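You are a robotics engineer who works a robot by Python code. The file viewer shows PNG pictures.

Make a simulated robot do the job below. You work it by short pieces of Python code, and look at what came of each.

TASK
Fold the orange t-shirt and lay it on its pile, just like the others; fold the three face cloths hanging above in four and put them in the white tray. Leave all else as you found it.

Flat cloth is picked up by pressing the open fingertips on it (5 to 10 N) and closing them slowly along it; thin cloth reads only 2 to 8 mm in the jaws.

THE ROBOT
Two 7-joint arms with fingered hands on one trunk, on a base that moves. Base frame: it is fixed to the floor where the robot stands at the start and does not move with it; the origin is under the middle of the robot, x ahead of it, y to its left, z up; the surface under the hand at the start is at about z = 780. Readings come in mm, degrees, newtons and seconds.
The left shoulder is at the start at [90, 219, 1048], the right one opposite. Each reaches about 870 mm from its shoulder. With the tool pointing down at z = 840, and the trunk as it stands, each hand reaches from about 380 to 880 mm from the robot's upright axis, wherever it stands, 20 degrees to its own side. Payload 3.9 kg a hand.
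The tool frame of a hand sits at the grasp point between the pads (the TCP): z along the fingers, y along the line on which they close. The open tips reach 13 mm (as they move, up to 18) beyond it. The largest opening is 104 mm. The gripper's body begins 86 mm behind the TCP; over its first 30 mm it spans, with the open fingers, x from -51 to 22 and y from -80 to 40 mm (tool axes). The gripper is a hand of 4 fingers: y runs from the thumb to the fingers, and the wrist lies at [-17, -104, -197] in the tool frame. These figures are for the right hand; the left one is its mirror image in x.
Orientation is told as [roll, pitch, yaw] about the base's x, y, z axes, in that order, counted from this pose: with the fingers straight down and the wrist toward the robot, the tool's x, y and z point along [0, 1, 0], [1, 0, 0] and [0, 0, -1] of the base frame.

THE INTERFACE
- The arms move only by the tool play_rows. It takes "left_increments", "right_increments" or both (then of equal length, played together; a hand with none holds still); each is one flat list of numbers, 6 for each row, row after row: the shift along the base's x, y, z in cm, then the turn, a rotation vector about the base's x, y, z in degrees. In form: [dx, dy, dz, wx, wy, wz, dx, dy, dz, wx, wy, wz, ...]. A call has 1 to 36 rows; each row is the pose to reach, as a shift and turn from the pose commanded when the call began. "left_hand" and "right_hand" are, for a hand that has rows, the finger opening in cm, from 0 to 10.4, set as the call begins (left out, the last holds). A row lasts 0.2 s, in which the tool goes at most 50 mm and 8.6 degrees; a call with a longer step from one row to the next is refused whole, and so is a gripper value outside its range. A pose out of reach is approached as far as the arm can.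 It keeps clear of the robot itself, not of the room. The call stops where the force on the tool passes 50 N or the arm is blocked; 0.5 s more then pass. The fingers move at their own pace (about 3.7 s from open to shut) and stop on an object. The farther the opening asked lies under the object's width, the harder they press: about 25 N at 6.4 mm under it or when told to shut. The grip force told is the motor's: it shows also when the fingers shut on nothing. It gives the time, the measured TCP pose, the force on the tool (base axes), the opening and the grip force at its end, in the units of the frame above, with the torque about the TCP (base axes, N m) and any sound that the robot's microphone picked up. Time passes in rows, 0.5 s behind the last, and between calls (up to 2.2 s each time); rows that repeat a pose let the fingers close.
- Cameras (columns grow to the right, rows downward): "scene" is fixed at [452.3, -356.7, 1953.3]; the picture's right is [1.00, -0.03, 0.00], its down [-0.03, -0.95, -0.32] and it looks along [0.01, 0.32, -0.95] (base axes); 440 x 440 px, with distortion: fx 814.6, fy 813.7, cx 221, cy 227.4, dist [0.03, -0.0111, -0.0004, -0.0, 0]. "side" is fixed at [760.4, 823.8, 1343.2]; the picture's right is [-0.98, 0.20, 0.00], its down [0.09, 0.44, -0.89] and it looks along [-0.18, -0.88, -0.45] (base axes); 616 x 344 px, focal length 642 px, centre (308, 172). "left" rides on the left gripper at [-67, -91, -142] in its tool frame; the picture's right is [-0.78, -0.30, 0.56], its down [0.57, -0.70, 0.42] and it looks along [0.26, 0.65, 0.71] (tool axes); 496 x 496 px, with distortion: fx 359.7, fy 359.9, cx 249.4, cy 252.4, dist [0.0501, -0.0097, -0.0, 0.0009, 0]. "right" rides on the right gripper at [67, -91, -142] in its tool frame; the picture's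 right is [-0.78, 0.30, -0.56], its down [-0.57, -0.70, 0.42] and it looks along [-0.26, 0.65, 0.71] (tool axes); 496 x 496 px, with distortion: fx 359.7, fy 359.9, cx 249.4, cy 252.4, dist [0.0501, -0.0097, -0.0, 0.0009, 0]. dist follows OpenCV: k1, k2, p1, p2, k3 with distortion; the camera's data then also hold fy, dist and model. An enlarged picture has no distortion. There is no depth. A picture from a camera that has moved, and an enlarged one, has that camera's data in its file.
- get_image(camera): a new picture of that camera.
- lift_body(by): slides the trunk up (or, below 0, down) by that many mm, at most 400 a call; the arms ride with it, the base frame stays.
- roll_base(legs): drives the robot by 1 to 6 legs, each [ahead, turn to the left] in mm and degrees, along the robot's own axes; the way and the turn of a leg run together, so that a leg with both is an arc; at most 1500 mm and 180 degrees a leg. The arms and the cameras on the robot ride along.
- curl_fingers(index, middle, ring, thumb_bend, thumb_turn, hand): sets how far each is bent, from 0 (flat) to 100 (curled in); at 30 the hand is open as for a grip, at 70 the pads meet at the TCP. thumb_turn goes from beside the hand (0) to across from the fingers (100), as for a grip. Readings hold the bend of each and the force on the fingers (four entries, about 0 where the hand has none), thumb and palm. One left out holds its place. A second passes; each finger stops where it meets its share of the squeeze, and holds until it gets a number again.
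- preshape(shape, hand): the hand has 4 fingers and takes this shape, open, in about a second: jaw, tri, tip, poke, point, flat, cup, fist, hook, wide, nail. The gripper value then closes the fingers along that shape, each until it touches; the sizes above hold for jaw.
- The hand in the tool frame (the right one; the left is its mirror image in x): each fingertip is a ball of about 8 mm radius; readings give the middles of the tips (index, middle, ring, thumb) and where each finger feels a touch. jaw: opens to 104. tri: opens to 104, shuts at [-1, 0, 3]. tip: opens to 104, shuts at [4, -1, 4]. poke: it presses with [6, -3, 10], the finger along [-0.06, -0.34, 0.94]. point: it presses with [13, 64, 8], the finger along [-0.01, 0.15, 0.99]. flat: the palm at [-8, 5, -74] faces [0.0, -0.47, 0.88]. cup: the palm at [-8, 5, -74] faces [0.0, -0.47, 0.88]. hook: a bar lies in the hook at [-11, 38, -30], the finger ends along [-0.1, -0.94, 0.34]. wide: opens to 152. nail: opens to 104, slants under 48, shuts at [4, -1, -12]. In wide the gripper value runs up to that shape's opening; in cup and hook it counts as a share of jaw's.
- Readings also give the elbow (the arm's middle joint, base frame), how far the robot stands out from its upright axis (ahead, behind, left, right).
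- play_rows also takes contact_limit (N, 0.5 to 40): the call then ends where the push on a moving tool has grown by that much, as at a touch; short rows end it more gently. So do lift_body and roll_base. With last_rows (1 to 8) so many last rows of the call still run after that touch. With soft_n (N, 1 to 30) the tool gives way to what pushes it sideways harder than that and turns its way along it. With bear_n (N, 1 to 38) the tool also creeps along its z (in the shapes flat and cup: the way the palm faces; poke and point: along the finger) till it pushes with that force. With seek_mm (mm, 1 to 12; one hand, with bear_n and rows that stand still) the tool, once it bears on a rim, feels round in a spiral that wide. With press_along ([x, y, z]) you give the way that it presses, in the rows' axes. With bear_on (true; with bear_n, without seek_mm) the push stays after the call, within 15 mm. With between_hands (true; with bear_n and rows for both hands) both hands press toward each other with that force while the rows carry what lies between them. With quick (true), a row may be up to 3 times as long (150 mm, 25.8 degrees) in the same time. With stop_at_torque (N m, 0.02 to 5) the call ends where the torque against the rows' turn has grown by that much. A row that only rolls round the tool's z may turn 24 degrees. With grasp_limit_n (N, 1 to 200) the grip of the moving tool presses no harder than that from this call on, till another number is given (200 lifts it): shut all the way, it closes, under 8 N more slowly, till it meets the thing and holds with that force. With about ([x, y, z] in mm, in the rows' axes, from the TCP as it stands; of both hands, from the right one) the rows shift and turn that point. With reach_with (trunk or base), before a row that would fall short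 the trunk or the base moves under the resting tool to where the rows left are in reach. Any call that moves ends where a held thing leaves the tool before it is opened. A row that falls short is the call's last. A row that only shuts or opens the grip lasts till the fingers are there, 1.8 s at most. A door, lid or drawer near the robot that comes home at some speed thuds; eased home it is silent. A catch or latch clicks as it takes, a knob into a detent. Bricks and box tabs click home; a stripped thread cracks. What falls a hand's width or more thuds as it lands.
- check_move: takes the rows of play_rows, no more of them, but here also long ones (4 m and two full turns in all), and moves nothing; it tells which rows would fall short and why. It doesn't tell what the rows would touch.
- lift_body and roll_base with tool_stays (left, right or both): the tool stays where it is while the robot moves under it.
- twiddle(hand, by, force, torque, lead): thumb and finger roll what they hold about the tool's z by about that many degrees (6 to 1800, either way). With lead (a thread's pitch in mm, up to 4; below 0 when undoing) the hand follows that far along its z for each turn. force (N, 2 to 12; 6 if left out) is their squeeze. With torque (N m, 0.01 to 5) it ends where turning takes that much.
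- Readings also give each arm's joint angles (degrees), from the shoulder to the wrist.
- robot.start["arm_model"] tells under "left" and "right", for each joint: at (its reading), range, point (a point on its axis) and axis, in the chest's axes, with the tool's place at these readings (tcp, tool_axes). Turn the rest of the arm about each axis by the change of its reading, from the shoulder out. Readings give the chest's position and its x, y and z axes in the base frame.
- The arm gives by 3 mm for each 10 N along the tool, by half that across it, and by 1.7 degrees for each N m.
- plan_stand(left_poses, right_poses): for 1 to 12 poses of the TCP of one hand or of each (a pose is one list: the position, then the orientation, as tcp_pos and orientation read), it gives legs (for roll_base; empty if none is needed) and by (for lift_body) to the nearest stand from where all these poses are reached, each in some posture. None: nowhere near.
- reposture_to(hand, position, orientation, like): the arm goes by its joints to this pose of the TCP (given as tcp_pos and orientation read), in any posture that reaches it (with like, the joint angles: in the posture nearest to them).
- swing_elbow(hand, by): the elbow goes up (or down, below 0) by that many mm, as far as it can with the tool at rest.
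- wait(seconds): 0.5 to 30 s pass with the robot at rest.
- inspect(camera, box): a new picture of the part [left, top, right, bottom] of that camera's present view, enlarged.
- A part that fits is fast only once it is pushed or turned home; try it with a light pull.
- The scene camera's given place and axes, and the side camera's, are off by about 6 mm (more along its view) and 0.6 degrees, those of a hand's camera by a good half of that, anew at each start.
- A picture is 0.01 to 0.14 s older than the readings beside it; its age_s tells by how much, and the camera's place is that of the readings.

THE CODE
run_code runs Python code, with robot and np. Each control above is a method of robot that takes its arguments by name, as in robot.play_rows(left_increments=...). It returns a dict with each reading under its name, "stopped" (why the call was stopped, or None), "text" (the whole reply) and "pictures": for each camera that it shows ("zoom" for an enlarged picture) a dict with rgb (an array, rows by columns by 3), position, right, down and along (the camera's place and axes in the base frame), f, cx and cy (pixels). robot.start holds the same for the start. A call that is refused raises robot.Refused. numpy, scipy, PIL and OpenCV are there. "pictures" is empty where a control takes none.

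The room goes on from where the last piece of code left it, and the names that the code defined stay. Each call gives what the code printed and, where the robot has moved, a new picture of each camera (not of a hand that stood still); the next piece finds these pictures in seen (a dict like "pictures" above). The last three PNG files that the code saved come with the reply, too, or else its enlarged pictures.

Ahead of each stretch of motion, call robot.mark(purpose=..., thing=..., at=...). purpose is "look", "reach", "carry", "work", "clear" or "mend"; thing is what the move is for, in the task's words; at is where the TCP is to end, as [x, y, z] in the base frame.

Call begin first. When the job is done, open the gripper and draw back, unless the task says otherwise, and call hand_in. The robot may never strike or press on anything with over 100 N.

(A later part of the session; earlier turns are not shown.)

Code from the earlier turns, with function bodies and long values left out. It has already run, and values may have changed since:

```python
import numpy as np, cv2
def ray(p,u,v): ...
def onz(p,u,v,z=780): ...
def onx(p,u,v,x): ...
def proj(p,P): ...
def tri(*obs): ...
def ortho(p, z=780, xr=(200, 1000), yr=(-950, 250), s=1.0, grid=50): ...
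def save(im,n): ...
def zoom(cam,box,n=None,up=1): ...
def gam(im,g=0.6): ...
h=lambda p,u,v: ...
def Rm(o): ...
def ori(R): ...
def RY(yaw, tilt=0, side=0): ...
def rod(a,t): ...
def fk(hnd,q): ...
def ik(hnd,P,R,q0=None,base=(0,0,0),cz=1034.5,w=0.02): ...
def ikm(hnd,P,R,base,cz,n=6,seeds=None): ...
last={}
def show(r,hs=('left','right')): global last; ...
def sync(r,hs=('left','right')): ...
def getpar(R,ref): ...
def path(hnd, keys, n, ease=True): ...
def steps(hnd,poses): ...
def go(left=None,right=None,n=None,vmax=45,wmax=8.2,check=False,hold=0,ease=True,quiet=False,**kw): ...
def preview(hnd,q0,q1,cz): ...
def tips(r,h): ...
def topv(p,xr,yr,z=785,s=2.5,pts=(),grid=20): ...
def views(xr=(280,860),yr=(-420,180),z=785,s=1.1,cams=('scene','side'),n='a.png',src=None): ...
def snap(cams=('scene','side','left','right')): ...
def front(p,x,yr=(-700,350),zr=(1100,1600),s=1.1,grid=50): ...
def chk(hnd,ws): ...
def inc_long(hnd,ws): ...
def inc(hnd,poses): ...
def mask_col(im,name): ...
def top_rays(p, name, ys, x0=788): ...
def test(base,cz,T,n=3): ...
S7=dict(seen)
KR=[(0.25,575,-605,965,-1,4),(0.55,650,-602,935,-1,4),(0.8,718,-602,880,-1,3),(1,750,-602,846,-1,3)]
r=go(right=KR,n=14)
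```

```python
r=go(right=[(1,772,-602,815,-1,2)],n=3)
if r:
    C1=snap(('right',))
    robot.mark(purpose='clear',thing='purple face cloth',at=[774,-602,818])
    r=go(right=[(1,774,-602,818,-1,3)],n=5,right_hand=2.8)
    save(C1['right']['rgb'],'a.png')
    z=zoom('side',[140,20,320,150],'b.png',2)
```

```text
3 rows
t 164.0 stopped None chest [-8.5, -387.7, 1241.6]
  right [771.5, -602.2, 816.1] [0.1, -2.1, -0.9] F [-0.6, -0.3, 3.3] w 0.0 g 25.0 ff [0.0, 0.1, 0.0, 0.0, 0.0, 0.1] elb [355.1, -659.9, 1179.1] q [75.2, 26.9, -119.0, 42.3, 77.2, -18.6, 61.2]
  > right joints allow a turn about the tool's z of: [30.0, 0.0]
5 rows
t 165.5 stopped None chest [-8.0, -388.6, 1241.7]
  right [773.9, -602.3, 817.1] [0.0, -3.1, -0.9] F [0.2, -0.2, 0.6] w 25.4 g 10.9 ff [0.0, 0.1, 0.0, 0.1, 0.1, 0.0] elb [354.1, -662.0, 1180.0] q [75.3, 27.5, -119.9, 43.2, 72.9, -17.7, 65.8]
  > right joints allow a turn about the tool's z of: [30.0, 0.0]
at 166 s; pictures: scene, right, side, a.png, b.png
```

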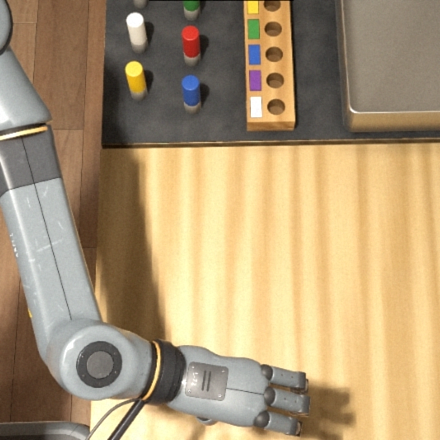

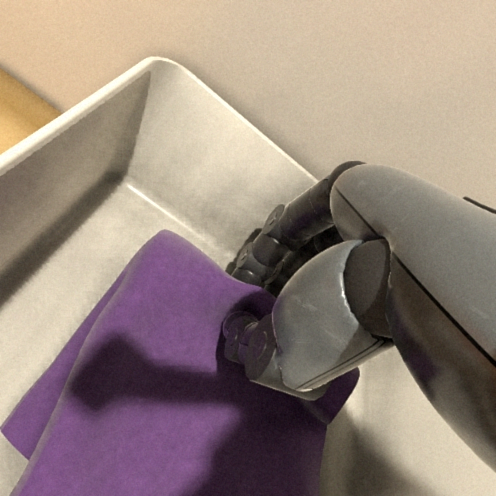

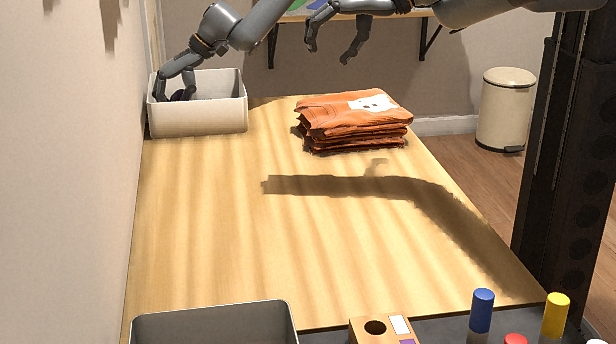

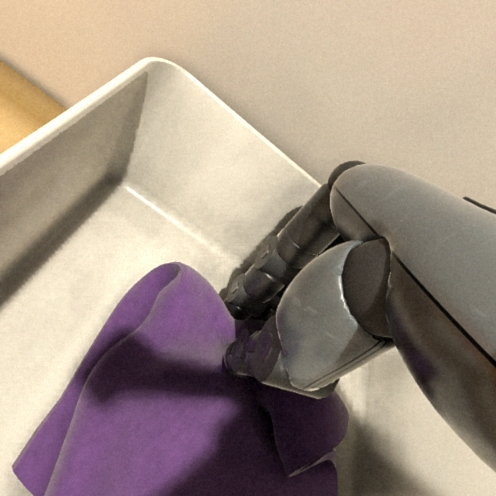

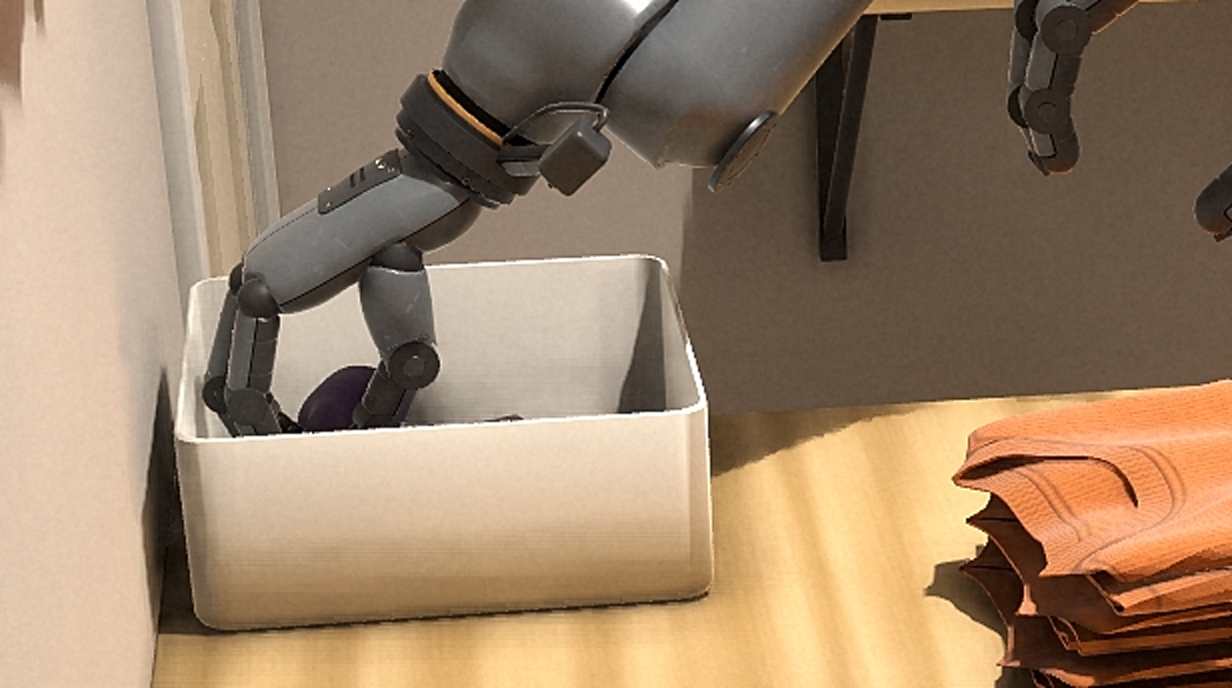

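```python
print(last['right_fingertips'],last['right_bend'],last['right_finger forces']); print(tips(last,'right'))
save(np.hstack([ortho(seen['right'],868,(620,880),(-760,-460),2,20),ortho(seen['right'],792,(620,880),(-760,-460),2,20)]),'c.png')
```

```text
[[8.9, 18.8, 3.6], [-10.9, 18.5, 2.6], [-31.0, 19.7, -0.4], [1.6, -7.0, -0.9]] [63.0, 63.0, 61.0, 63.0, 100.0] [0.0, 0.1, 0.0, 0.1, 0.1, 0.0]
[[ 793.  -593.7  814.5]
 [ 792.3 -613.5  815.5]
 [ 793.1 -633.6  818.6]
 [ 766.9 -600.6  817.6]]
at 166 s; pictures: c.png
```

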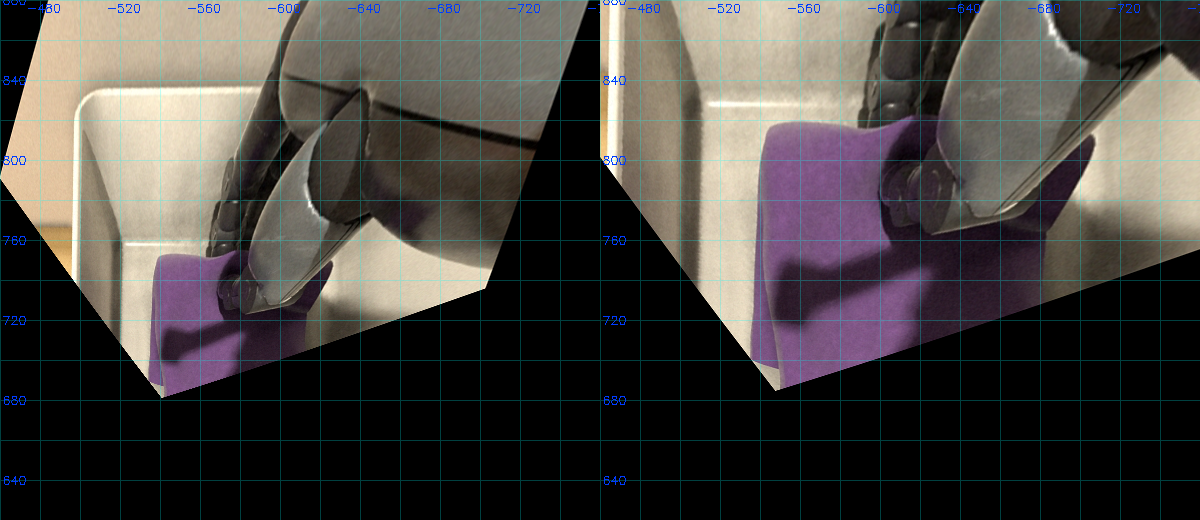

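```python
zz=zoom('right',[180,250,380,450]); save(cv2.resize(gam(zz['rgb'],.55),None,fx=2,fy=2,interpolation=cv2.INTER_CUBIC),'a.png')
zz=zoom('side',[145,60,225,120]); save(cv2.resize(gam(zz['rgb'],.55),None,fx=2,fy=2,interpolation=cv2.INTER_CUBIC),'b.png')
print(last['text'])
```

```text
t: 165.5
left_tcp_pos: [492.7, -266.3, 1021.5]
left_orientation: [0.0, -25.0, -10.8]
left_ft_force: [0.4, 0.4, -0.4]
left_moment: [-0.07, -0.01, -0.07]
left_width: 45.8
left_gripper_force: 0.1
left_shape: jaw
left_bend: [52.0, 52.0, 52.0, 52.0, 100.0]
left_finger forces: [0.0, 0.1, 0.0, 0.0, 0.0, 0.0]
left_fingertips: [[-10.1, 30.3, 3.7], [10.3, 30.6, 4.3], [32.0, 30.5, -0.3], [-0.2, -32.0, 3.1]]
left_joint angles: [59.7, 84.5, -91.7, 142.9, -8.1, -59.2, 103.8]
left_elbow: [206.1, 94.2, 1259.1]
right_tcp_pos: [773.9, -602.3, 817.1]
right_orientation: [0.0, -3.1, -0.9]
right_ft_force: [0.2, -0.2, 0.6]
right_moment: [0.02, 0.02, 0.04]
right_width: 25.4
right_gripper_force: 10.9
right_shape: jaw
right_bend: [63.0, 63.0, 61.0, 63.0, 100.0]
right_finger forces: [0.0, 0.1, 0.0, 0.1, 0.1, 0.0]
right_fingertips: [[8.9, 18.8, 3.6], [-10.9, 18.5, 2.6], [-31.0, 19.7, -0.4], [1.6, -7.0, -0.9]]
right_joint angles: [75.3, 27.5, -119.9, 43.2, 72.9, -17.7, 65.8]
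right_elbow: [354.1, -662.0, 1180.0]
right joints allow a turn about the tool's z of: [30.0, 0.0]
trunk travel left (down, up): [-694.0, 246.0]
robot x, y, heading: [-9.2, -392.0, -0.9]
stands out: [840.0, 240.0, 560.0, 340.0]
chest position: [-8.0, -388.6, 1241.7]
chest axes: [[0.9999, -0.0129, -0.0001], [0.0129, 0.9999, -0.0001], [0.0001, 0.0001, 1.0]]
at 166 s; pictures: a.png, b.png
```

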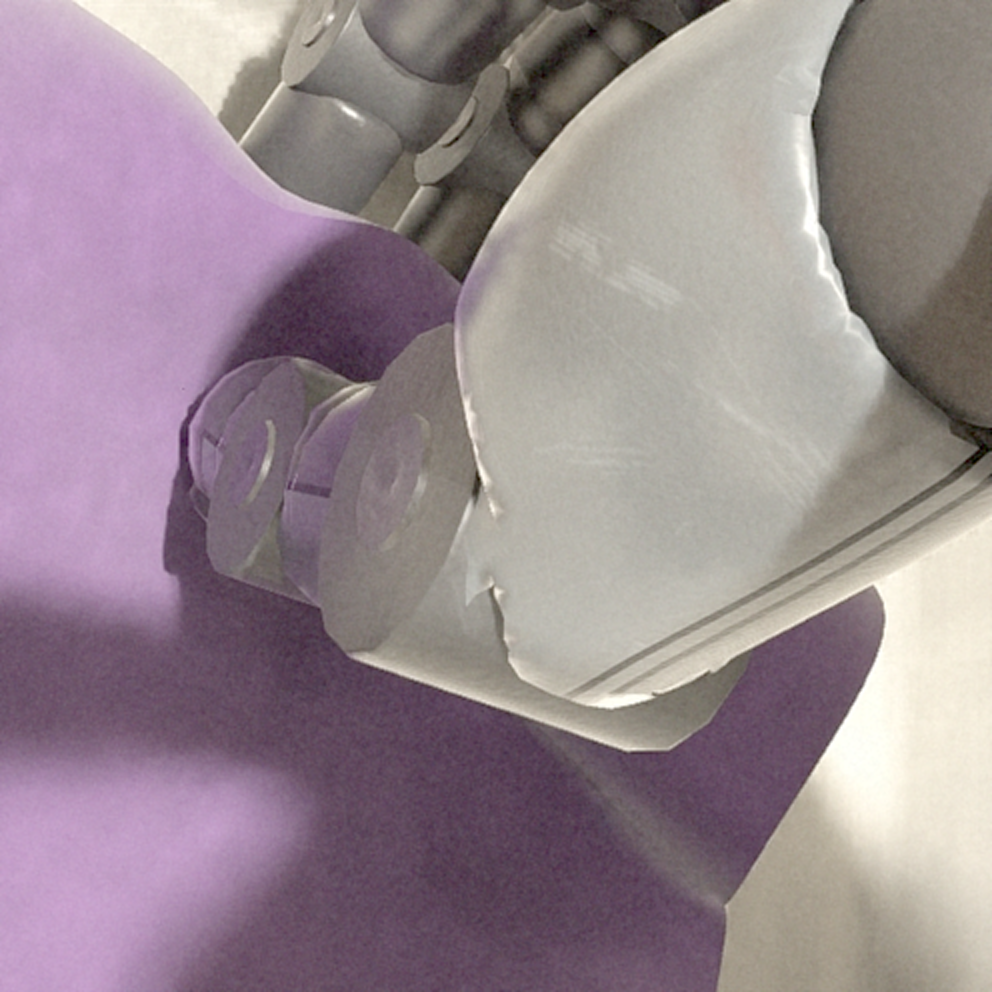

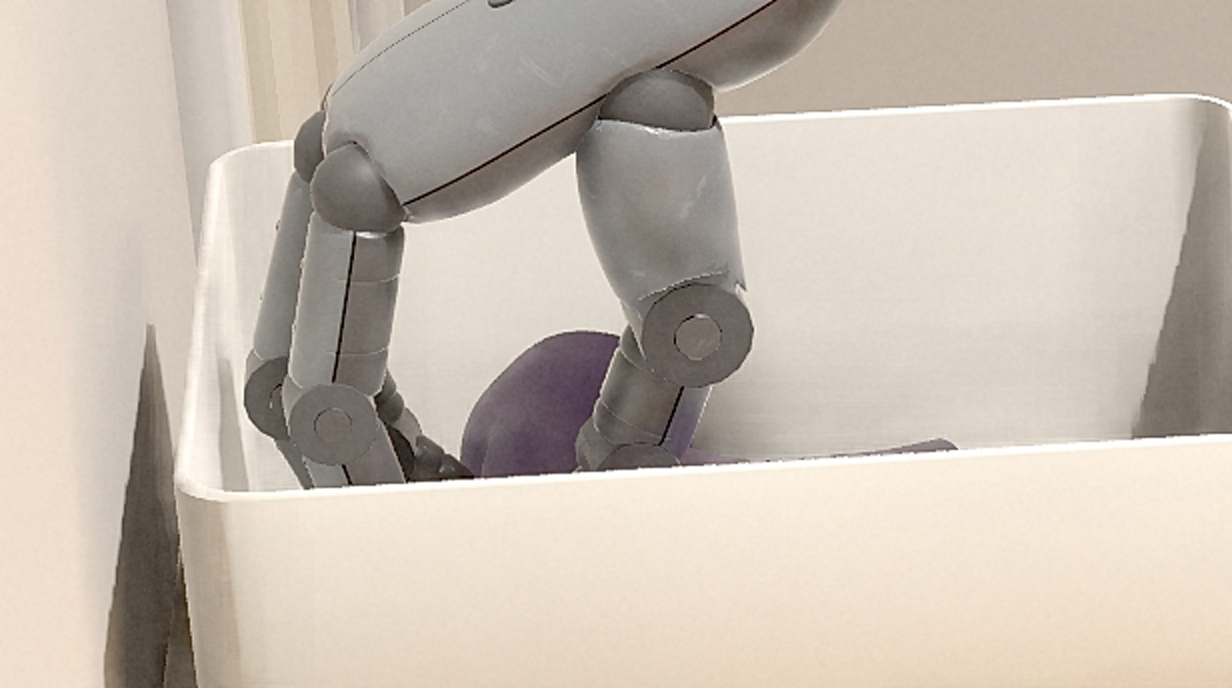

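```python
r=go(right=[(1,768,-602,824,-1,4)],n=4,hold=1,right_hand=4.6)
print(r['right_fingertips'])
if r['right_gripper_force']<2:
    r=go(right=[(1,762,-602,880,-1,4)],n=4)
```

```text
4 rows
t 167.4 stopped None chest [-7.9, -388.7, 1241.7]
  right [767.6, -602.7, 823.4] [-0.1, -4.1, -0.9] F [-0.1, -0.3, 0.0] w 45.1 g 0.0 ff [0.1, 0.1, 0.0, 0.0, 0.0, 0.0] elb [352.9, -681.9, 1191.0] q [76.0, 31.7, -119.3, 49.8, 60.1, -18.0, 77.2]
  > right joints allow a turn about the tool's z of: [40.0, -10.0]
[[10.0, 30.5, 3.5], [-10.8, 31.2, 3.6], [-32.1, 31.3, 0.1], [-0.7, -31.4, 3.6]]
4 rows
t 168.7 stopped None chest [-7.6, -388.6, 1240.8]
  right [761.8, -602.2, 879.2] [-0.1, -4.1, -0.9] F [0.1, -0.3, -0.1] w 45.1 g 0.0 ff [0.1, 0.1, 0.1, 0.0, 0.0, 0.0] elb [351.0, -710.0, 1241.0] q [83.6, 40.4, -119.3, 63.9, 57.7, -22.3, 80.1]
  > right joints allow a turn about the tool's z of: [60.0, -10.0]
at 169 s; pictures: scene, right, side
```

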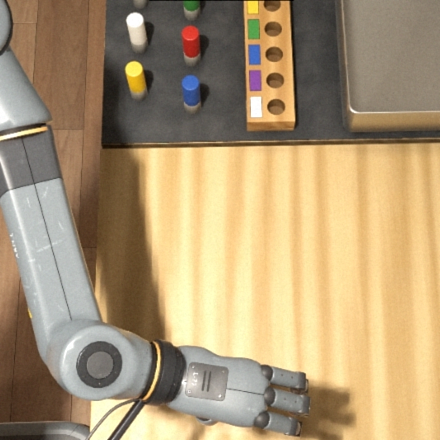

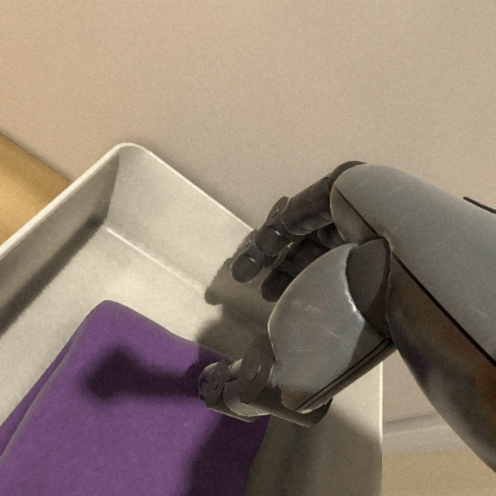

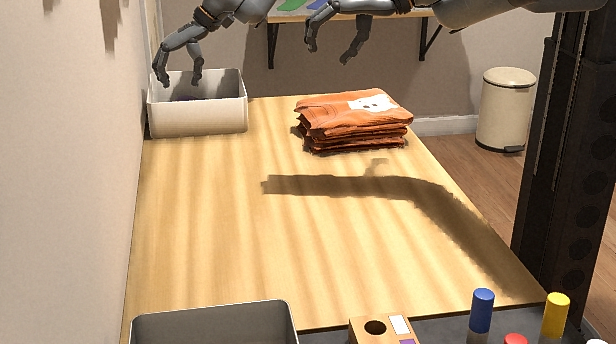

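```python
robot.mark(purpose='reach',thing='teal face cloth',at=[640,-590,985])
r=go(right=[(0.5,725,-600,945,-1,2),(1,635,-590,985,-1,0)],left=[(1,590,-235,1190,-12,55)])
S8=snap(('left','right'))
save(ortho(S8['right'],800,(600,860),(-740,-470),2.6,20),'a.png')
save(front(S8['left'],780,yr=(-750,-100),zr=(1150,1420),s=1.9),'b.png')
```

```text
6 rows
t 170.8 stopped None chest [-8.1, -388.6, 1241.2]
  left [589.3, -234.7, 1189.1] [0.2, -54.7, -12.0] F [0.4, 0.2, -0.5] w 45.8 g 0.1 ff [0.1, 0.0, 0.0, 0.1, 0.0, 0.0] elb [180.1, 102.0, 1289.0] q [61.0, 92.0, -77.5, 131.8, -28.6, -48.2, 120.2]
  right [634.6, -590.4, 984.7] [0.0, -0.2, -1.1] F [-0.4, -0.1, 0.0] w 45.1 g 0.1 ff [0.1, 0.0, 0.0, 0.1, 0.0, 0.0] elb [283.9, -795.9, 1346.1] q [100.3, 66.7, -120.2, 108.5, 51.6, -38.7, 87.6]
  > left joints allow a turn about the tool's z of: [30.0, -100.0]
  > right joints allow a turn about the tool's z of: [140.0, -30.0]
at 171 s; pictures: scene, right, left, side, a.png, b.png
```

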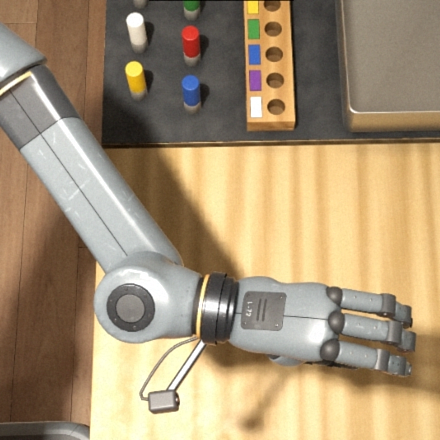

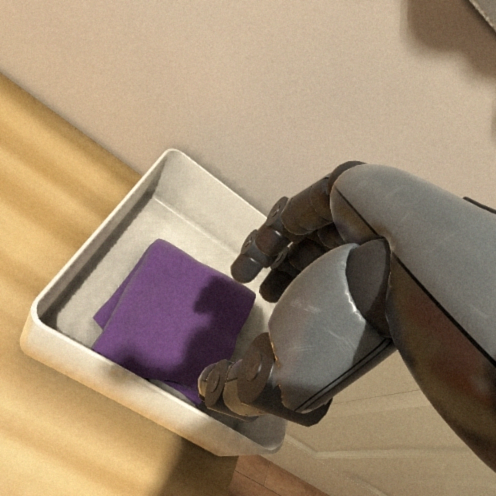

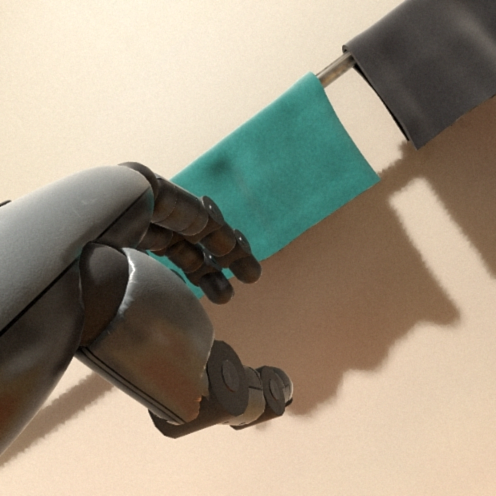

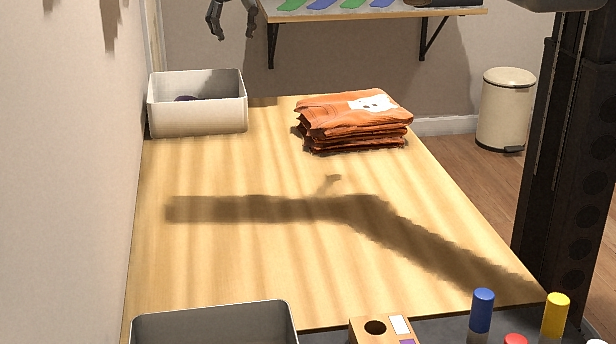

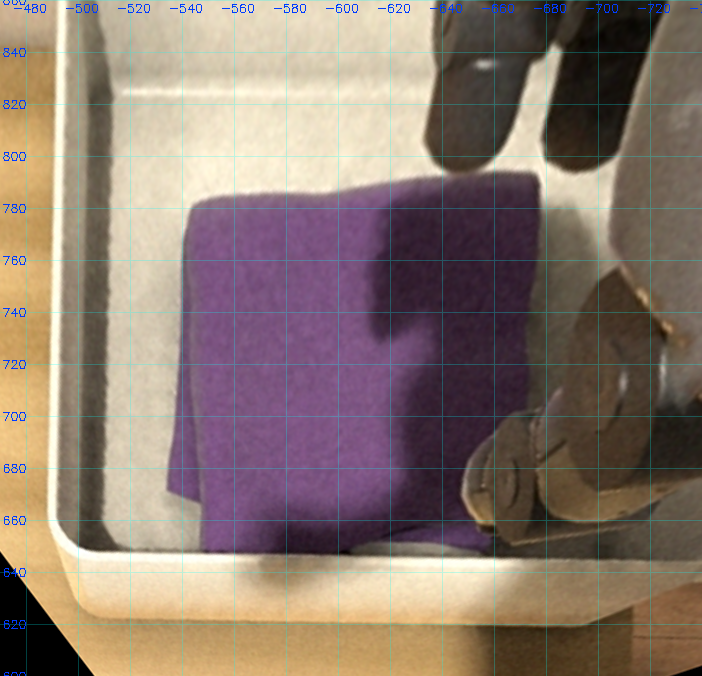

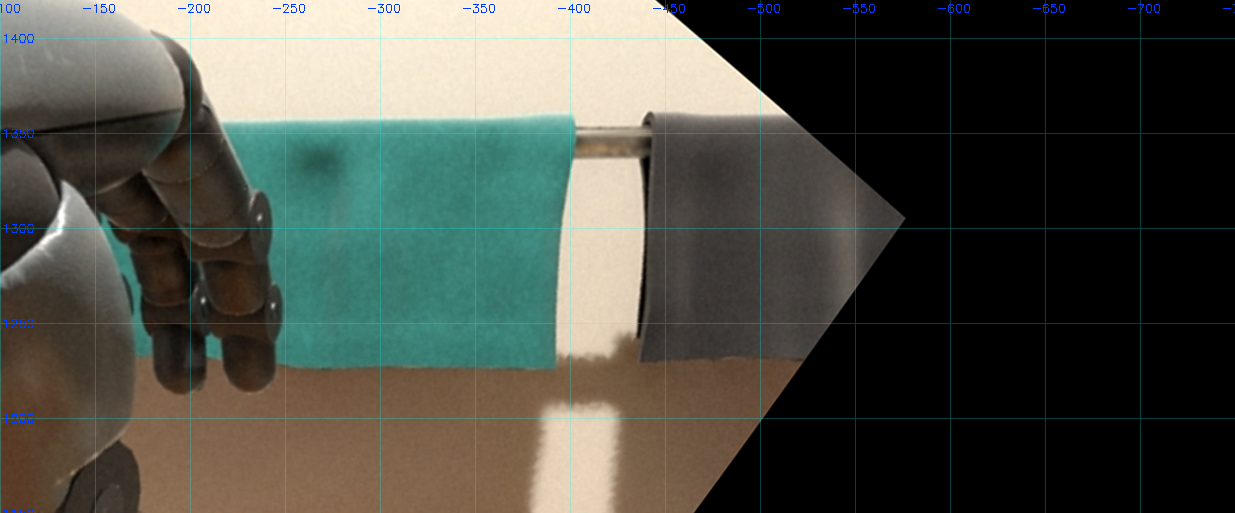

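```python
zt=zoom('right',[70,220,280,430]); save(cv2.resize(gam(zt['rgb'],.6),None,fx=2,fy=2,interpolation=cv2.INTER_CUBIC),'a.png')
zg=zoom('left',[290,20,470,200]); save(cv2.resize(gam(zg['rgb'],.6),None,fx=2,fy=2,interpolation=cv2.INTER_CUBIC),'b.png')
zz=zoom('side',[145,60,255,140]); save(cv2.resize(gam(zz['rgb'],.7),None,fx=2,fy=2,interpolation=cv2.INTER_CUBIC),'c.png')
```

```text
at 171 s; pictures: a.png, b.png, c.png
```

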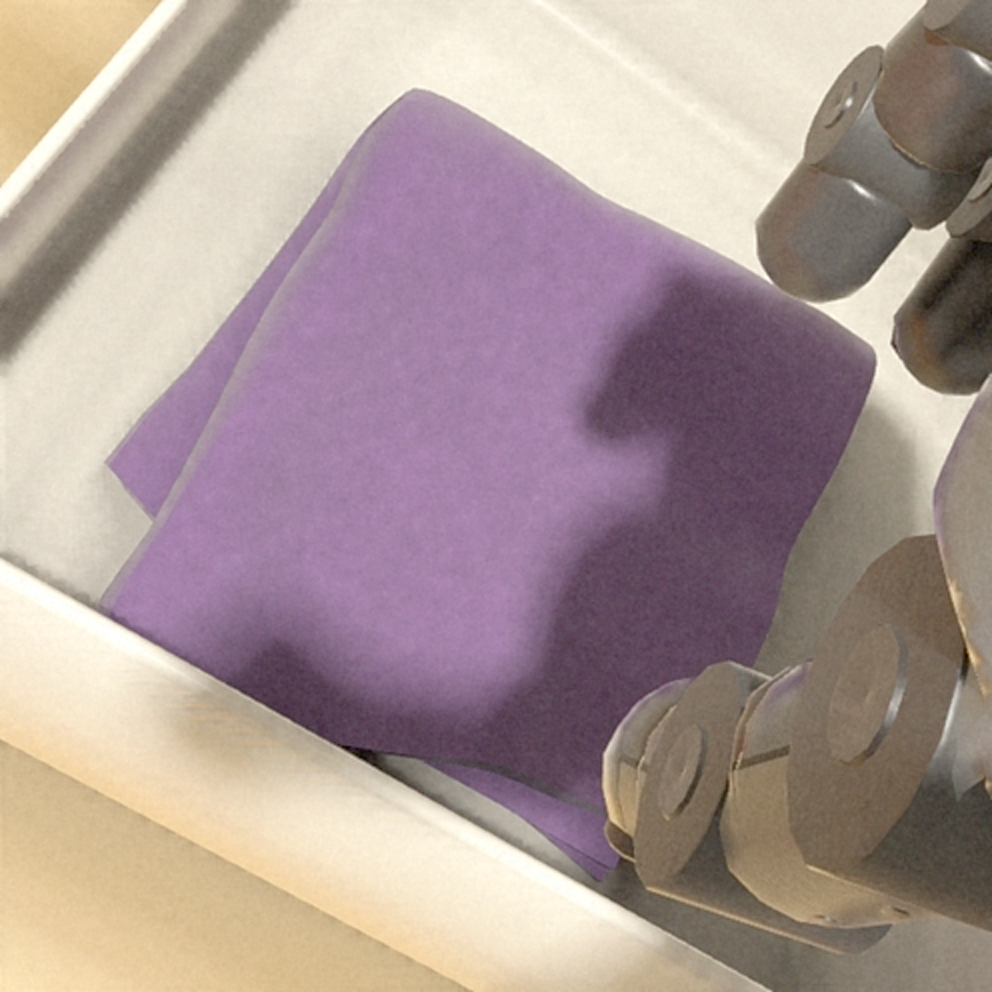

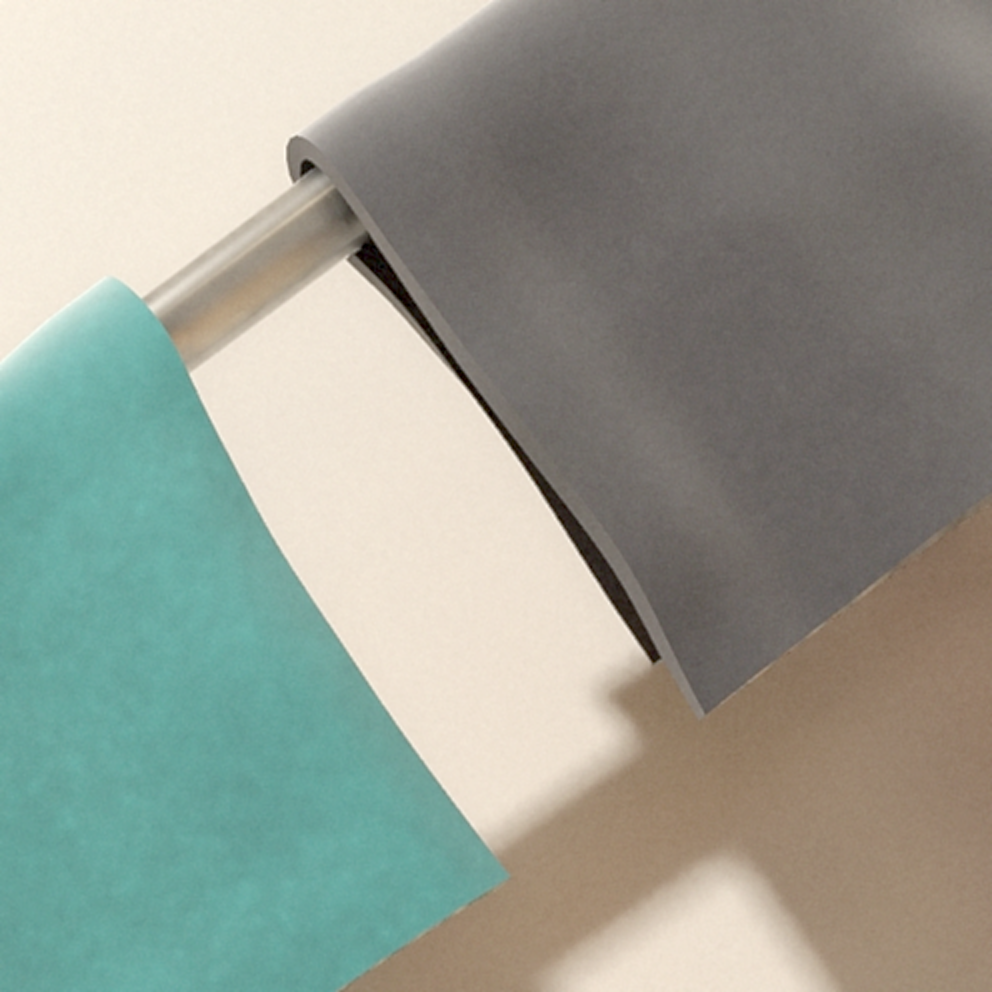

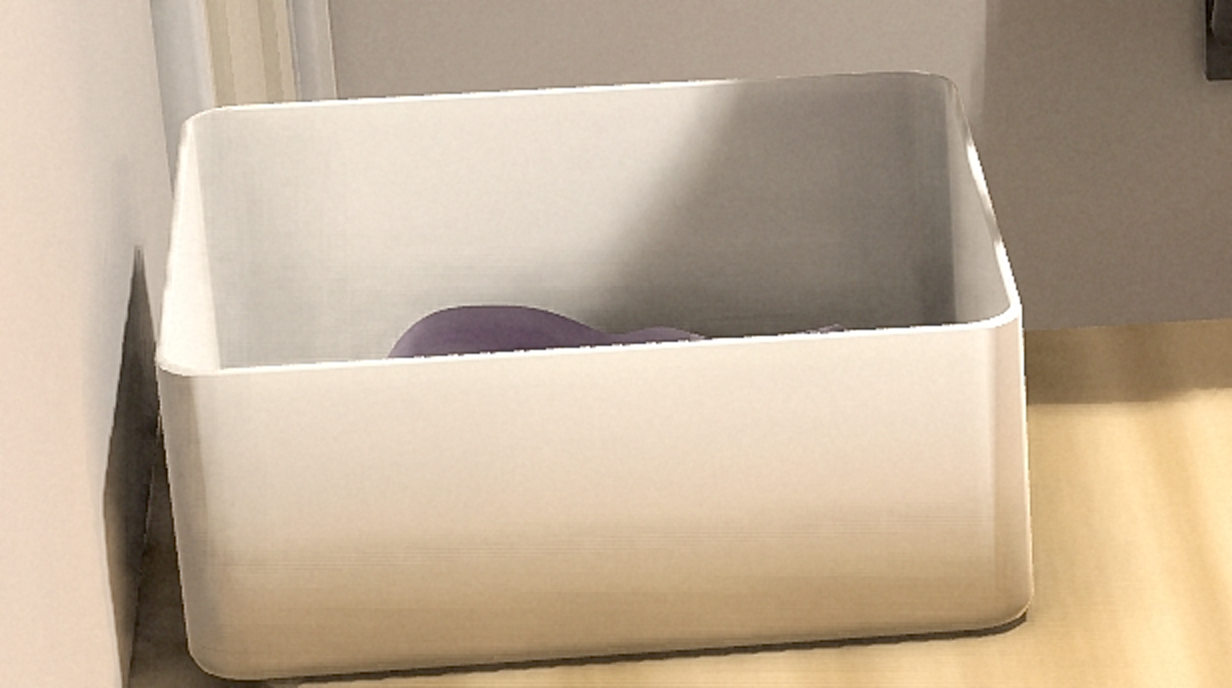

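```python
def cam_at(hnd,P,R):
    s=1 if hnd=='right' else -1; p=dict(S8[hnd]); 
    Rt=Rm(S8r[hnd][1]); Pt=S8r[hnd][0]
    p['position']=np.array(P,float)+R@Rt.T@(S8[hnd]['position']-Pt)
    for k in('right','down','along'): p[k]=R@Rt.T@S8[hnd][k]
    return p
S8r={h_:(np.array(last[h_+'_tcp_pos']),last[h_+'_orientation']) for h_ in('left','right')}
pa=cam_at('right',(773.9,-602.3,817.1),Rm((0,-3.1,-0.9))); pb=cam_at('right',(761.8,-602.2,879.2),Rm((-0.1,-4.1,-0.9)))
print('bottom-left corner',tri((pa,1,432),h(zt,106,463)),'fold left',tri((pb,106,300),h(zt,415,90)))
for P,R in [((700,-560,990),RY(-1,-5)),((690,-555,990),RY(10,-8))]:
    p=cam_at('right',P,R); print(p['position'],proj(p,[(630,-547,803),(672,-535,795),(650,-660,800),(775,-545,810)]))
robot.mark(purpose='look',thing='purple face cloth',at=[690,-555,990])
r=go(right=[(1,690,-555,990,10,-8)])
S9=snap(('right',))
save(ortho(S9['right'],800,(600,860),(-740,-470),2.6,20),'a.png')
```

```text
bottom-left corner (array([ 713.2, -538.9,  691.1]), [0.2, 0.2]) fold left (array([ 764.2, -542.6,  823.3]), [0.8, 0.8])
[ 623.3 -491.1 1140.8] [[ 73.3 448.1]
 [ 90.5 387.3]
 [204.  476.2]
 [165.1 289.2]]
[ 609.5 -500.6 1144.6] [[ 83.7 414.1]
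 [109.2 361.5]
 [198.9 473. ]
 [193.5 283.7]]
2 rows
t 171.7 stopped None chest [-7.0, -387.8, 1241.0]
  right [690.5, -554.7, 988.6] [-0.1, 8.2, 9.9] F [-0.3, -0.2, -0.1] w 45.1 g 0.0 ff [0.0, 0.1, 0.0, 0.0, 0.0, 0.1] elb [329.9, -731.2, 1340.0] q [101.0, 51.2, -115.7, 86.1, 88.9, -36.9, 49.4]
  > right joints allow a turn about the tool's z of: [100.0, -60.0]
at 172 s; pictures: scene, right, side, a.png
```

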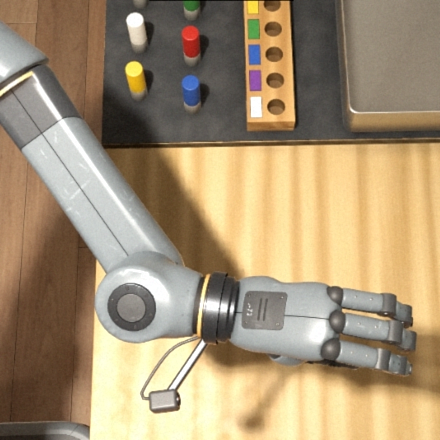

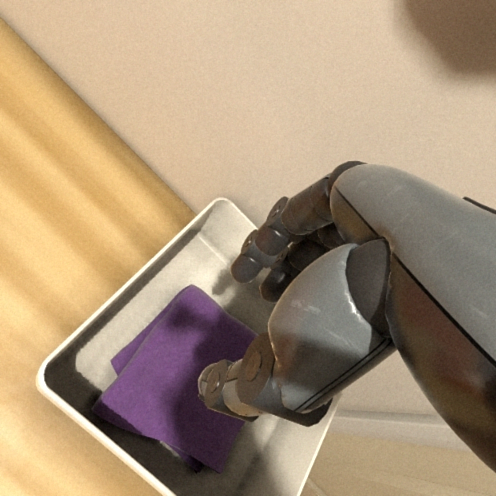

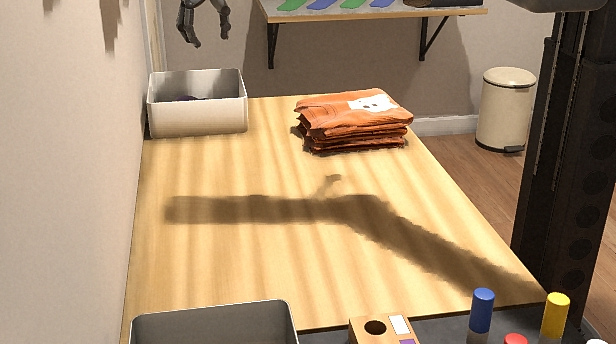

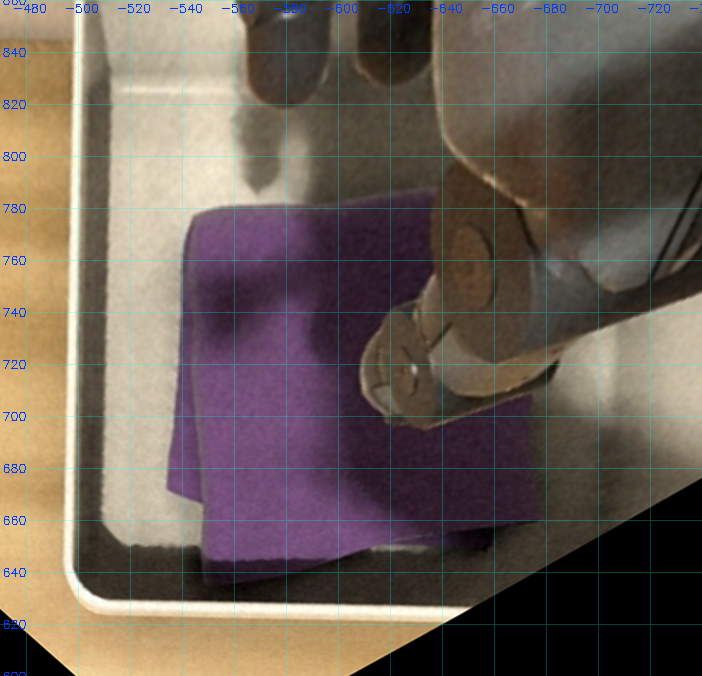

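```python
robot.mark(purpose='mend',thing='purple face cloth',at=[746,-560,818])
r=go(right=[(0.6,700,-560,880,-1,-2),(1,708,-560,821,-1,-2)],n=8)
if r:
    A=snap(('right',))
    r=go(right=[(1,744,-560,818,-1,-1)],n=6)
    B=snap(('right',))
    save(np.hstack([ortho(A['right'],803,(610,850),(-700,-490),2.6,20),ortho(B['right'],803,(610,850),(-700,-490),2.6,20)]),'a.png')
```

```text
8 rows
t 173.8 stopped None chest [-7.9, -388.2, 1241.1]
  right [707.6, -559.6, 820.2] [-0.1, 1.9, -1.0] F [-0.3, -0.4, 0.8] w 45.1 g 0.1 ff [0.0, 0.1, 0.0, 0.0, 0.1, 0.0] elb [353.0, -699.9, 1227.2] q [81.6, 37.3, -121.4, 69.3, 53.7, -25.8, 88.5]
  > right joints allow a turn about the tool's z of: [60.0, -20.0]
6 rows
t 175.4 stopped None chest [-8.1, -388.1, 1241.1]
  right [743.6, -560.0, 817.7] [0.0, 1.0, -1.0] F [-0.5, -0.5, 1.7] w 45.6 g 0.0 ff [0.0, 0.0, 0.1, 0.0, 0.0, 0.1] elb [358.8, -667.0, 1205.1] q [79.7, 29.7, -121.2, 55.2, 67.5, -23.0, 75.5]
  > right joints allow a turn about the tool's z of: [40.0, -10.0]
at 175 s; pictures: scene, right, side, a.png
```

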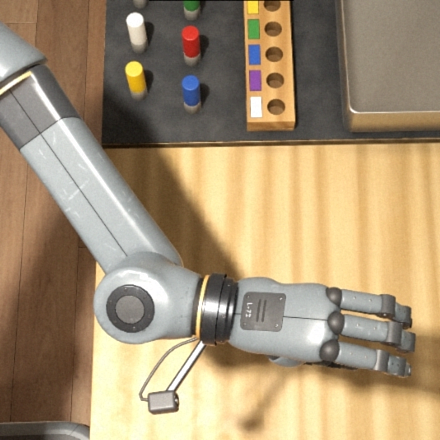

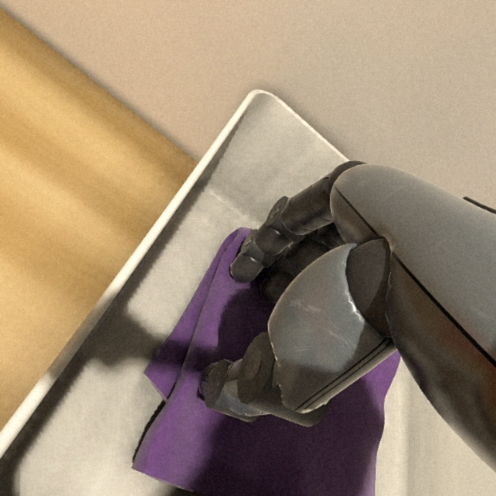

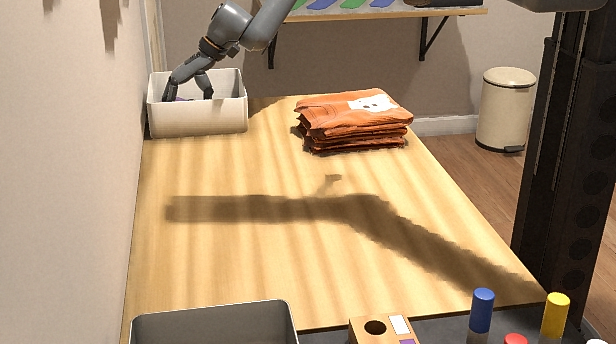

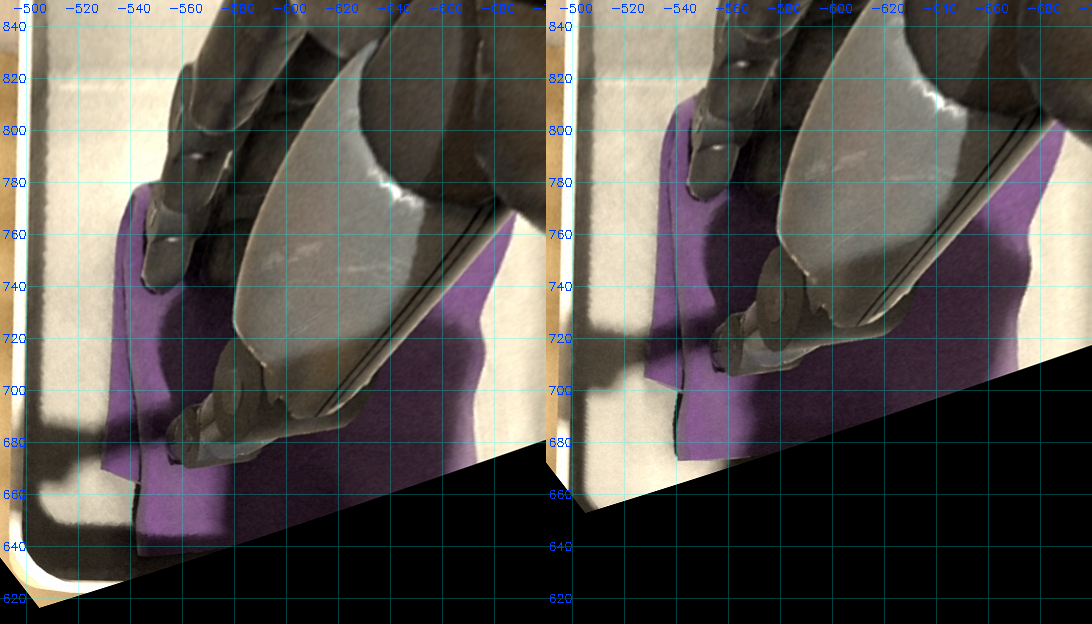

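```python
def tcp_for_thumb(T,yaw,tilt,w):
    return np.array(T,float)-RY(yaw,tilt)@np.array([0,-(w/2+9.3),3.2])
TH=np.array([717,-534.5,0.])
P1=tcp_for_thumb(TH+[0,0,822],-13,14,15); P2=tcp_for_thumb(TH+[0,0,808],-13,14,15); print(P1,P2)
robot.mark(purpose='mend',thing='purple face cloth',at=list(P2.round()))
r=go(right=[(0.45,742,-555,838,-4,4),(1,*P1,-13,14)],n=6,hold=1,right_hand=1.5)
if r:
    print(tips(r,'right'))
    A=snap(('right',))
    save(topv(A['right'],(650,830),(-640,-490),z=797,s=4,pts=tips(r,'right')),'a.png')
```

```text
[ 732.1 -538.   829.2] [ 732.1 -538.   815.2]
6 rows
t 177.0 stopped None chest [-7.6, -388.5, 1241.8]
  right [731.8, -538.2, 828.5] [0.0, -14.1, -12.7] F [-0.3, -0.1, 0.1] w 15.1 g 0.0 ff [0.0, 0.0, 0.0, 0.0, 0.0, 0.0] elb [349.1, -692.0, 1191.0] q [74.9, 34.0, -114.9, 67.1, 23.2, -42.1, 118.4]
  > right joints allow a turn about the tool's z of: [60.0, -80.0]
[[ 749.4 -533.9  828.3]
 [ 745.2 -552.7  827.6]
 [ 739.  -571.1  830.4]
 [ 717.2 -534.2  821.2]]
at 177 s; pictures: scene, right, side, a.png
```

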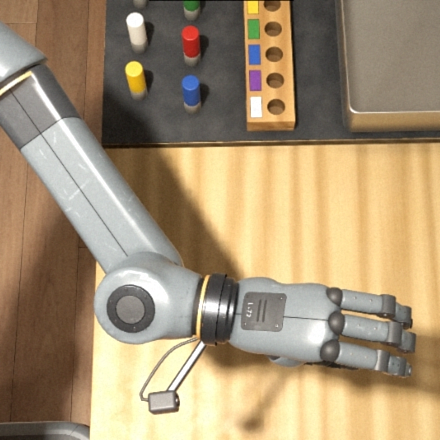

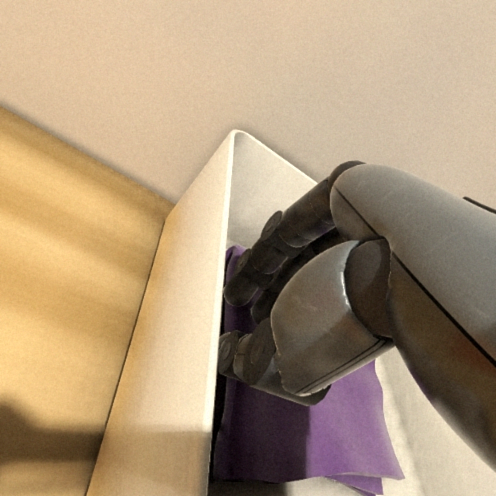

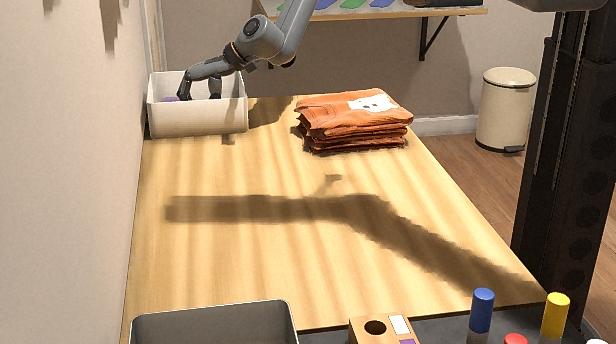

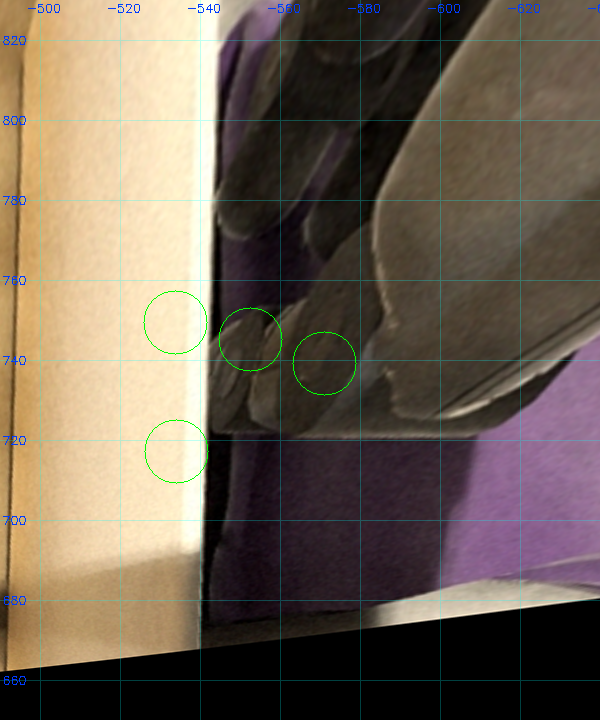

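```python
P2=tcp_for_thumb(TH+[0,0.5,805],-13,14,15)
r=go(right=[(1,*P2,-13,14)],n=3,hold=4,bear_n=4,press_along=[0,0,-1])
T=tips(r,'right'); print(T)
if not r['stopped']:
    T0=T[3]; rows=[]
    for i in range(1,8):
        s=min(1,i/5.2); w=15+31*s; tl=14-6.5*s; yw=-13+6*s
        rows.append((tcp_for_thumb(T0,yw,tl,w),RY(yw,tl)))
    r=robot.play_rows(right_increments=inc('right',rows),right_hand=4.6,bear_n=4,press_along=[0,0,-1]); sync(r,['right']); show(r,['right']); print(tips(r,'right'))
```

```text
3 rows
t 178.7 stopped None chest [-8.5, -388.2, 1241.8]
  right [732.3, -537.8, 808.8] [-0.1, -14.2, -12.7] F [-0.4, -1.1, 4.6] w 13.9 g 0.2 ff [0.0, 0.0, 0.0, 0.0, 0.1, 0.0] elb [347.1, -684.1, 1173.8] q [72.2, 31.4, -114.6, 62.4, 21.8, -40.7, 118.9]
  > right joints allow a turn about the tool's z of: [50.0, -80.0]
[[ 749.9 -533.5  808.6]
 [ 745.7 -552.3  808. ]
 [ 741.2 -571.9  812.6]
 [ 717.8 -533.8  801.5]]
t 180.6 stopped None chest [-8.1, -388.2, 1241.8]
  right [750.0, -537.8, 808.5] [0.0, -7.7, -7.5] F [0.6, -0.5, 3.9] w 25.7 g 2.1 ff [0.0, 0.0, 0.1, 0.0, 0.0, 0.0] elb [351.9, -666.9, 1176.8] q [74.1, 28.2, -116.3, 54.5, 37.9, -29.7, 103.0]
  > right joints allow a turn about the tool's z of: [40.0, -50.0]
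[[ 766.5 -531.7  807.6]
 [ 771.7 -551.5  808.8]
 [ 763.4 -569.8  810. ]
 [ 734.8 -535.4  804.8]]
at 181 s; pictures: scene, right, side
```

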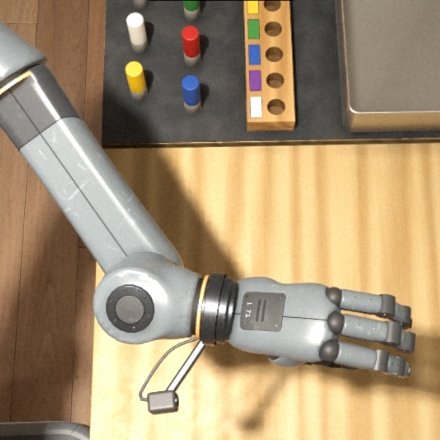

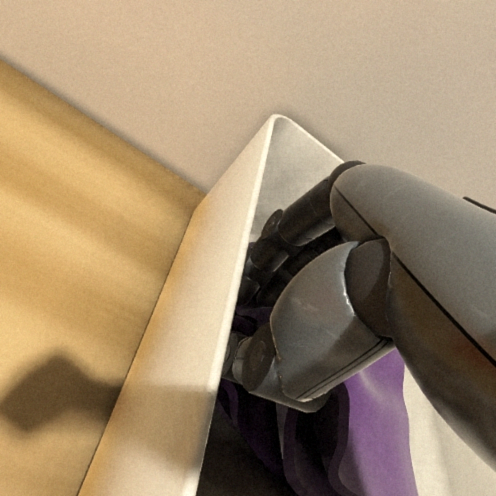

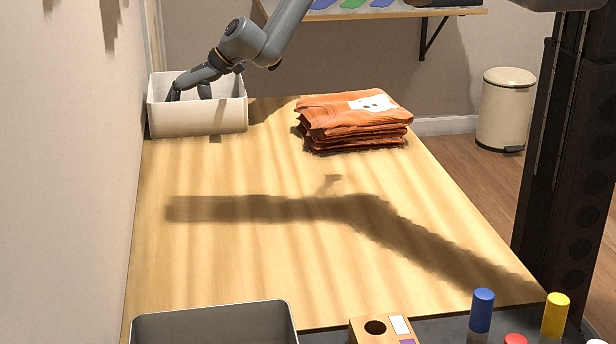

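```python
zz=zoom('right',[190,280,420,496]); save(cv2.resize(gam(zz['rgb'],.5),None,fx=2,fy=2,interpolation=cv2.INTER_CUBIC),'a.png')
zz=zoom('side',[145,50,255,130]); save(cv2.resize(gam(zz['rgb'],.7),None,fx=2,fy=2,interpolation=cv2.INTER_CUBIC),'b.png')
print([l for l in last['text'].split('\n') if not l.startswith('left')])
```

```text
['t: 180.6', 'right_tcp_pos: [750.0, -537.8, 808.5]', 'right_orientation: [0.0, -7.7, -7.5]', 'right_ft_force: [0.6, -0.5, 3.9]', 'right_moment: [-0.05, -0.13, 0.05]', 'right_width: 25.7', 'right_gripper_force: 2.1', 'right_shape: jaw', 'right_bend: [65.0, 59.0, 63.0, 61.0, 100.0]', 'right_finger forces: [0.0, 0.0, 0.1, 0.0, 0.0, 0.0]', 'right_fingertips: [[8.2, 15.3, 3.0], [-10.8, 23.1, 2.8], [-30.0, 17.5, 0.9], [0.4, -15.7, 1.6]]', 'right_joint angles: [74.1, 28.2, -116.3, 54.5, 37.9, -29.7, 103.0]', 'right_elbow: [351.9, -666.9, 1176.8]', "right joints allow a turn about the tool's z of: [40.0, -50.0]", 'trunk travel left (down, up): [-694.0, 246.0]', 'robot x, y, heading: [-9.2, -392.0, -0.9]', 'stands out: [810.0, 240.0, 570.0, 350.0]', 'chest position: [-8.1, -388.2, 1241.8]', 'chest axes: [[0.9999, -0.013, 0.0003], [0.013, 0.9999, -0.0002], [-0.0003, 0.0002, 1.0]]']
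at 181 s; pictures: a.png, b.png
```

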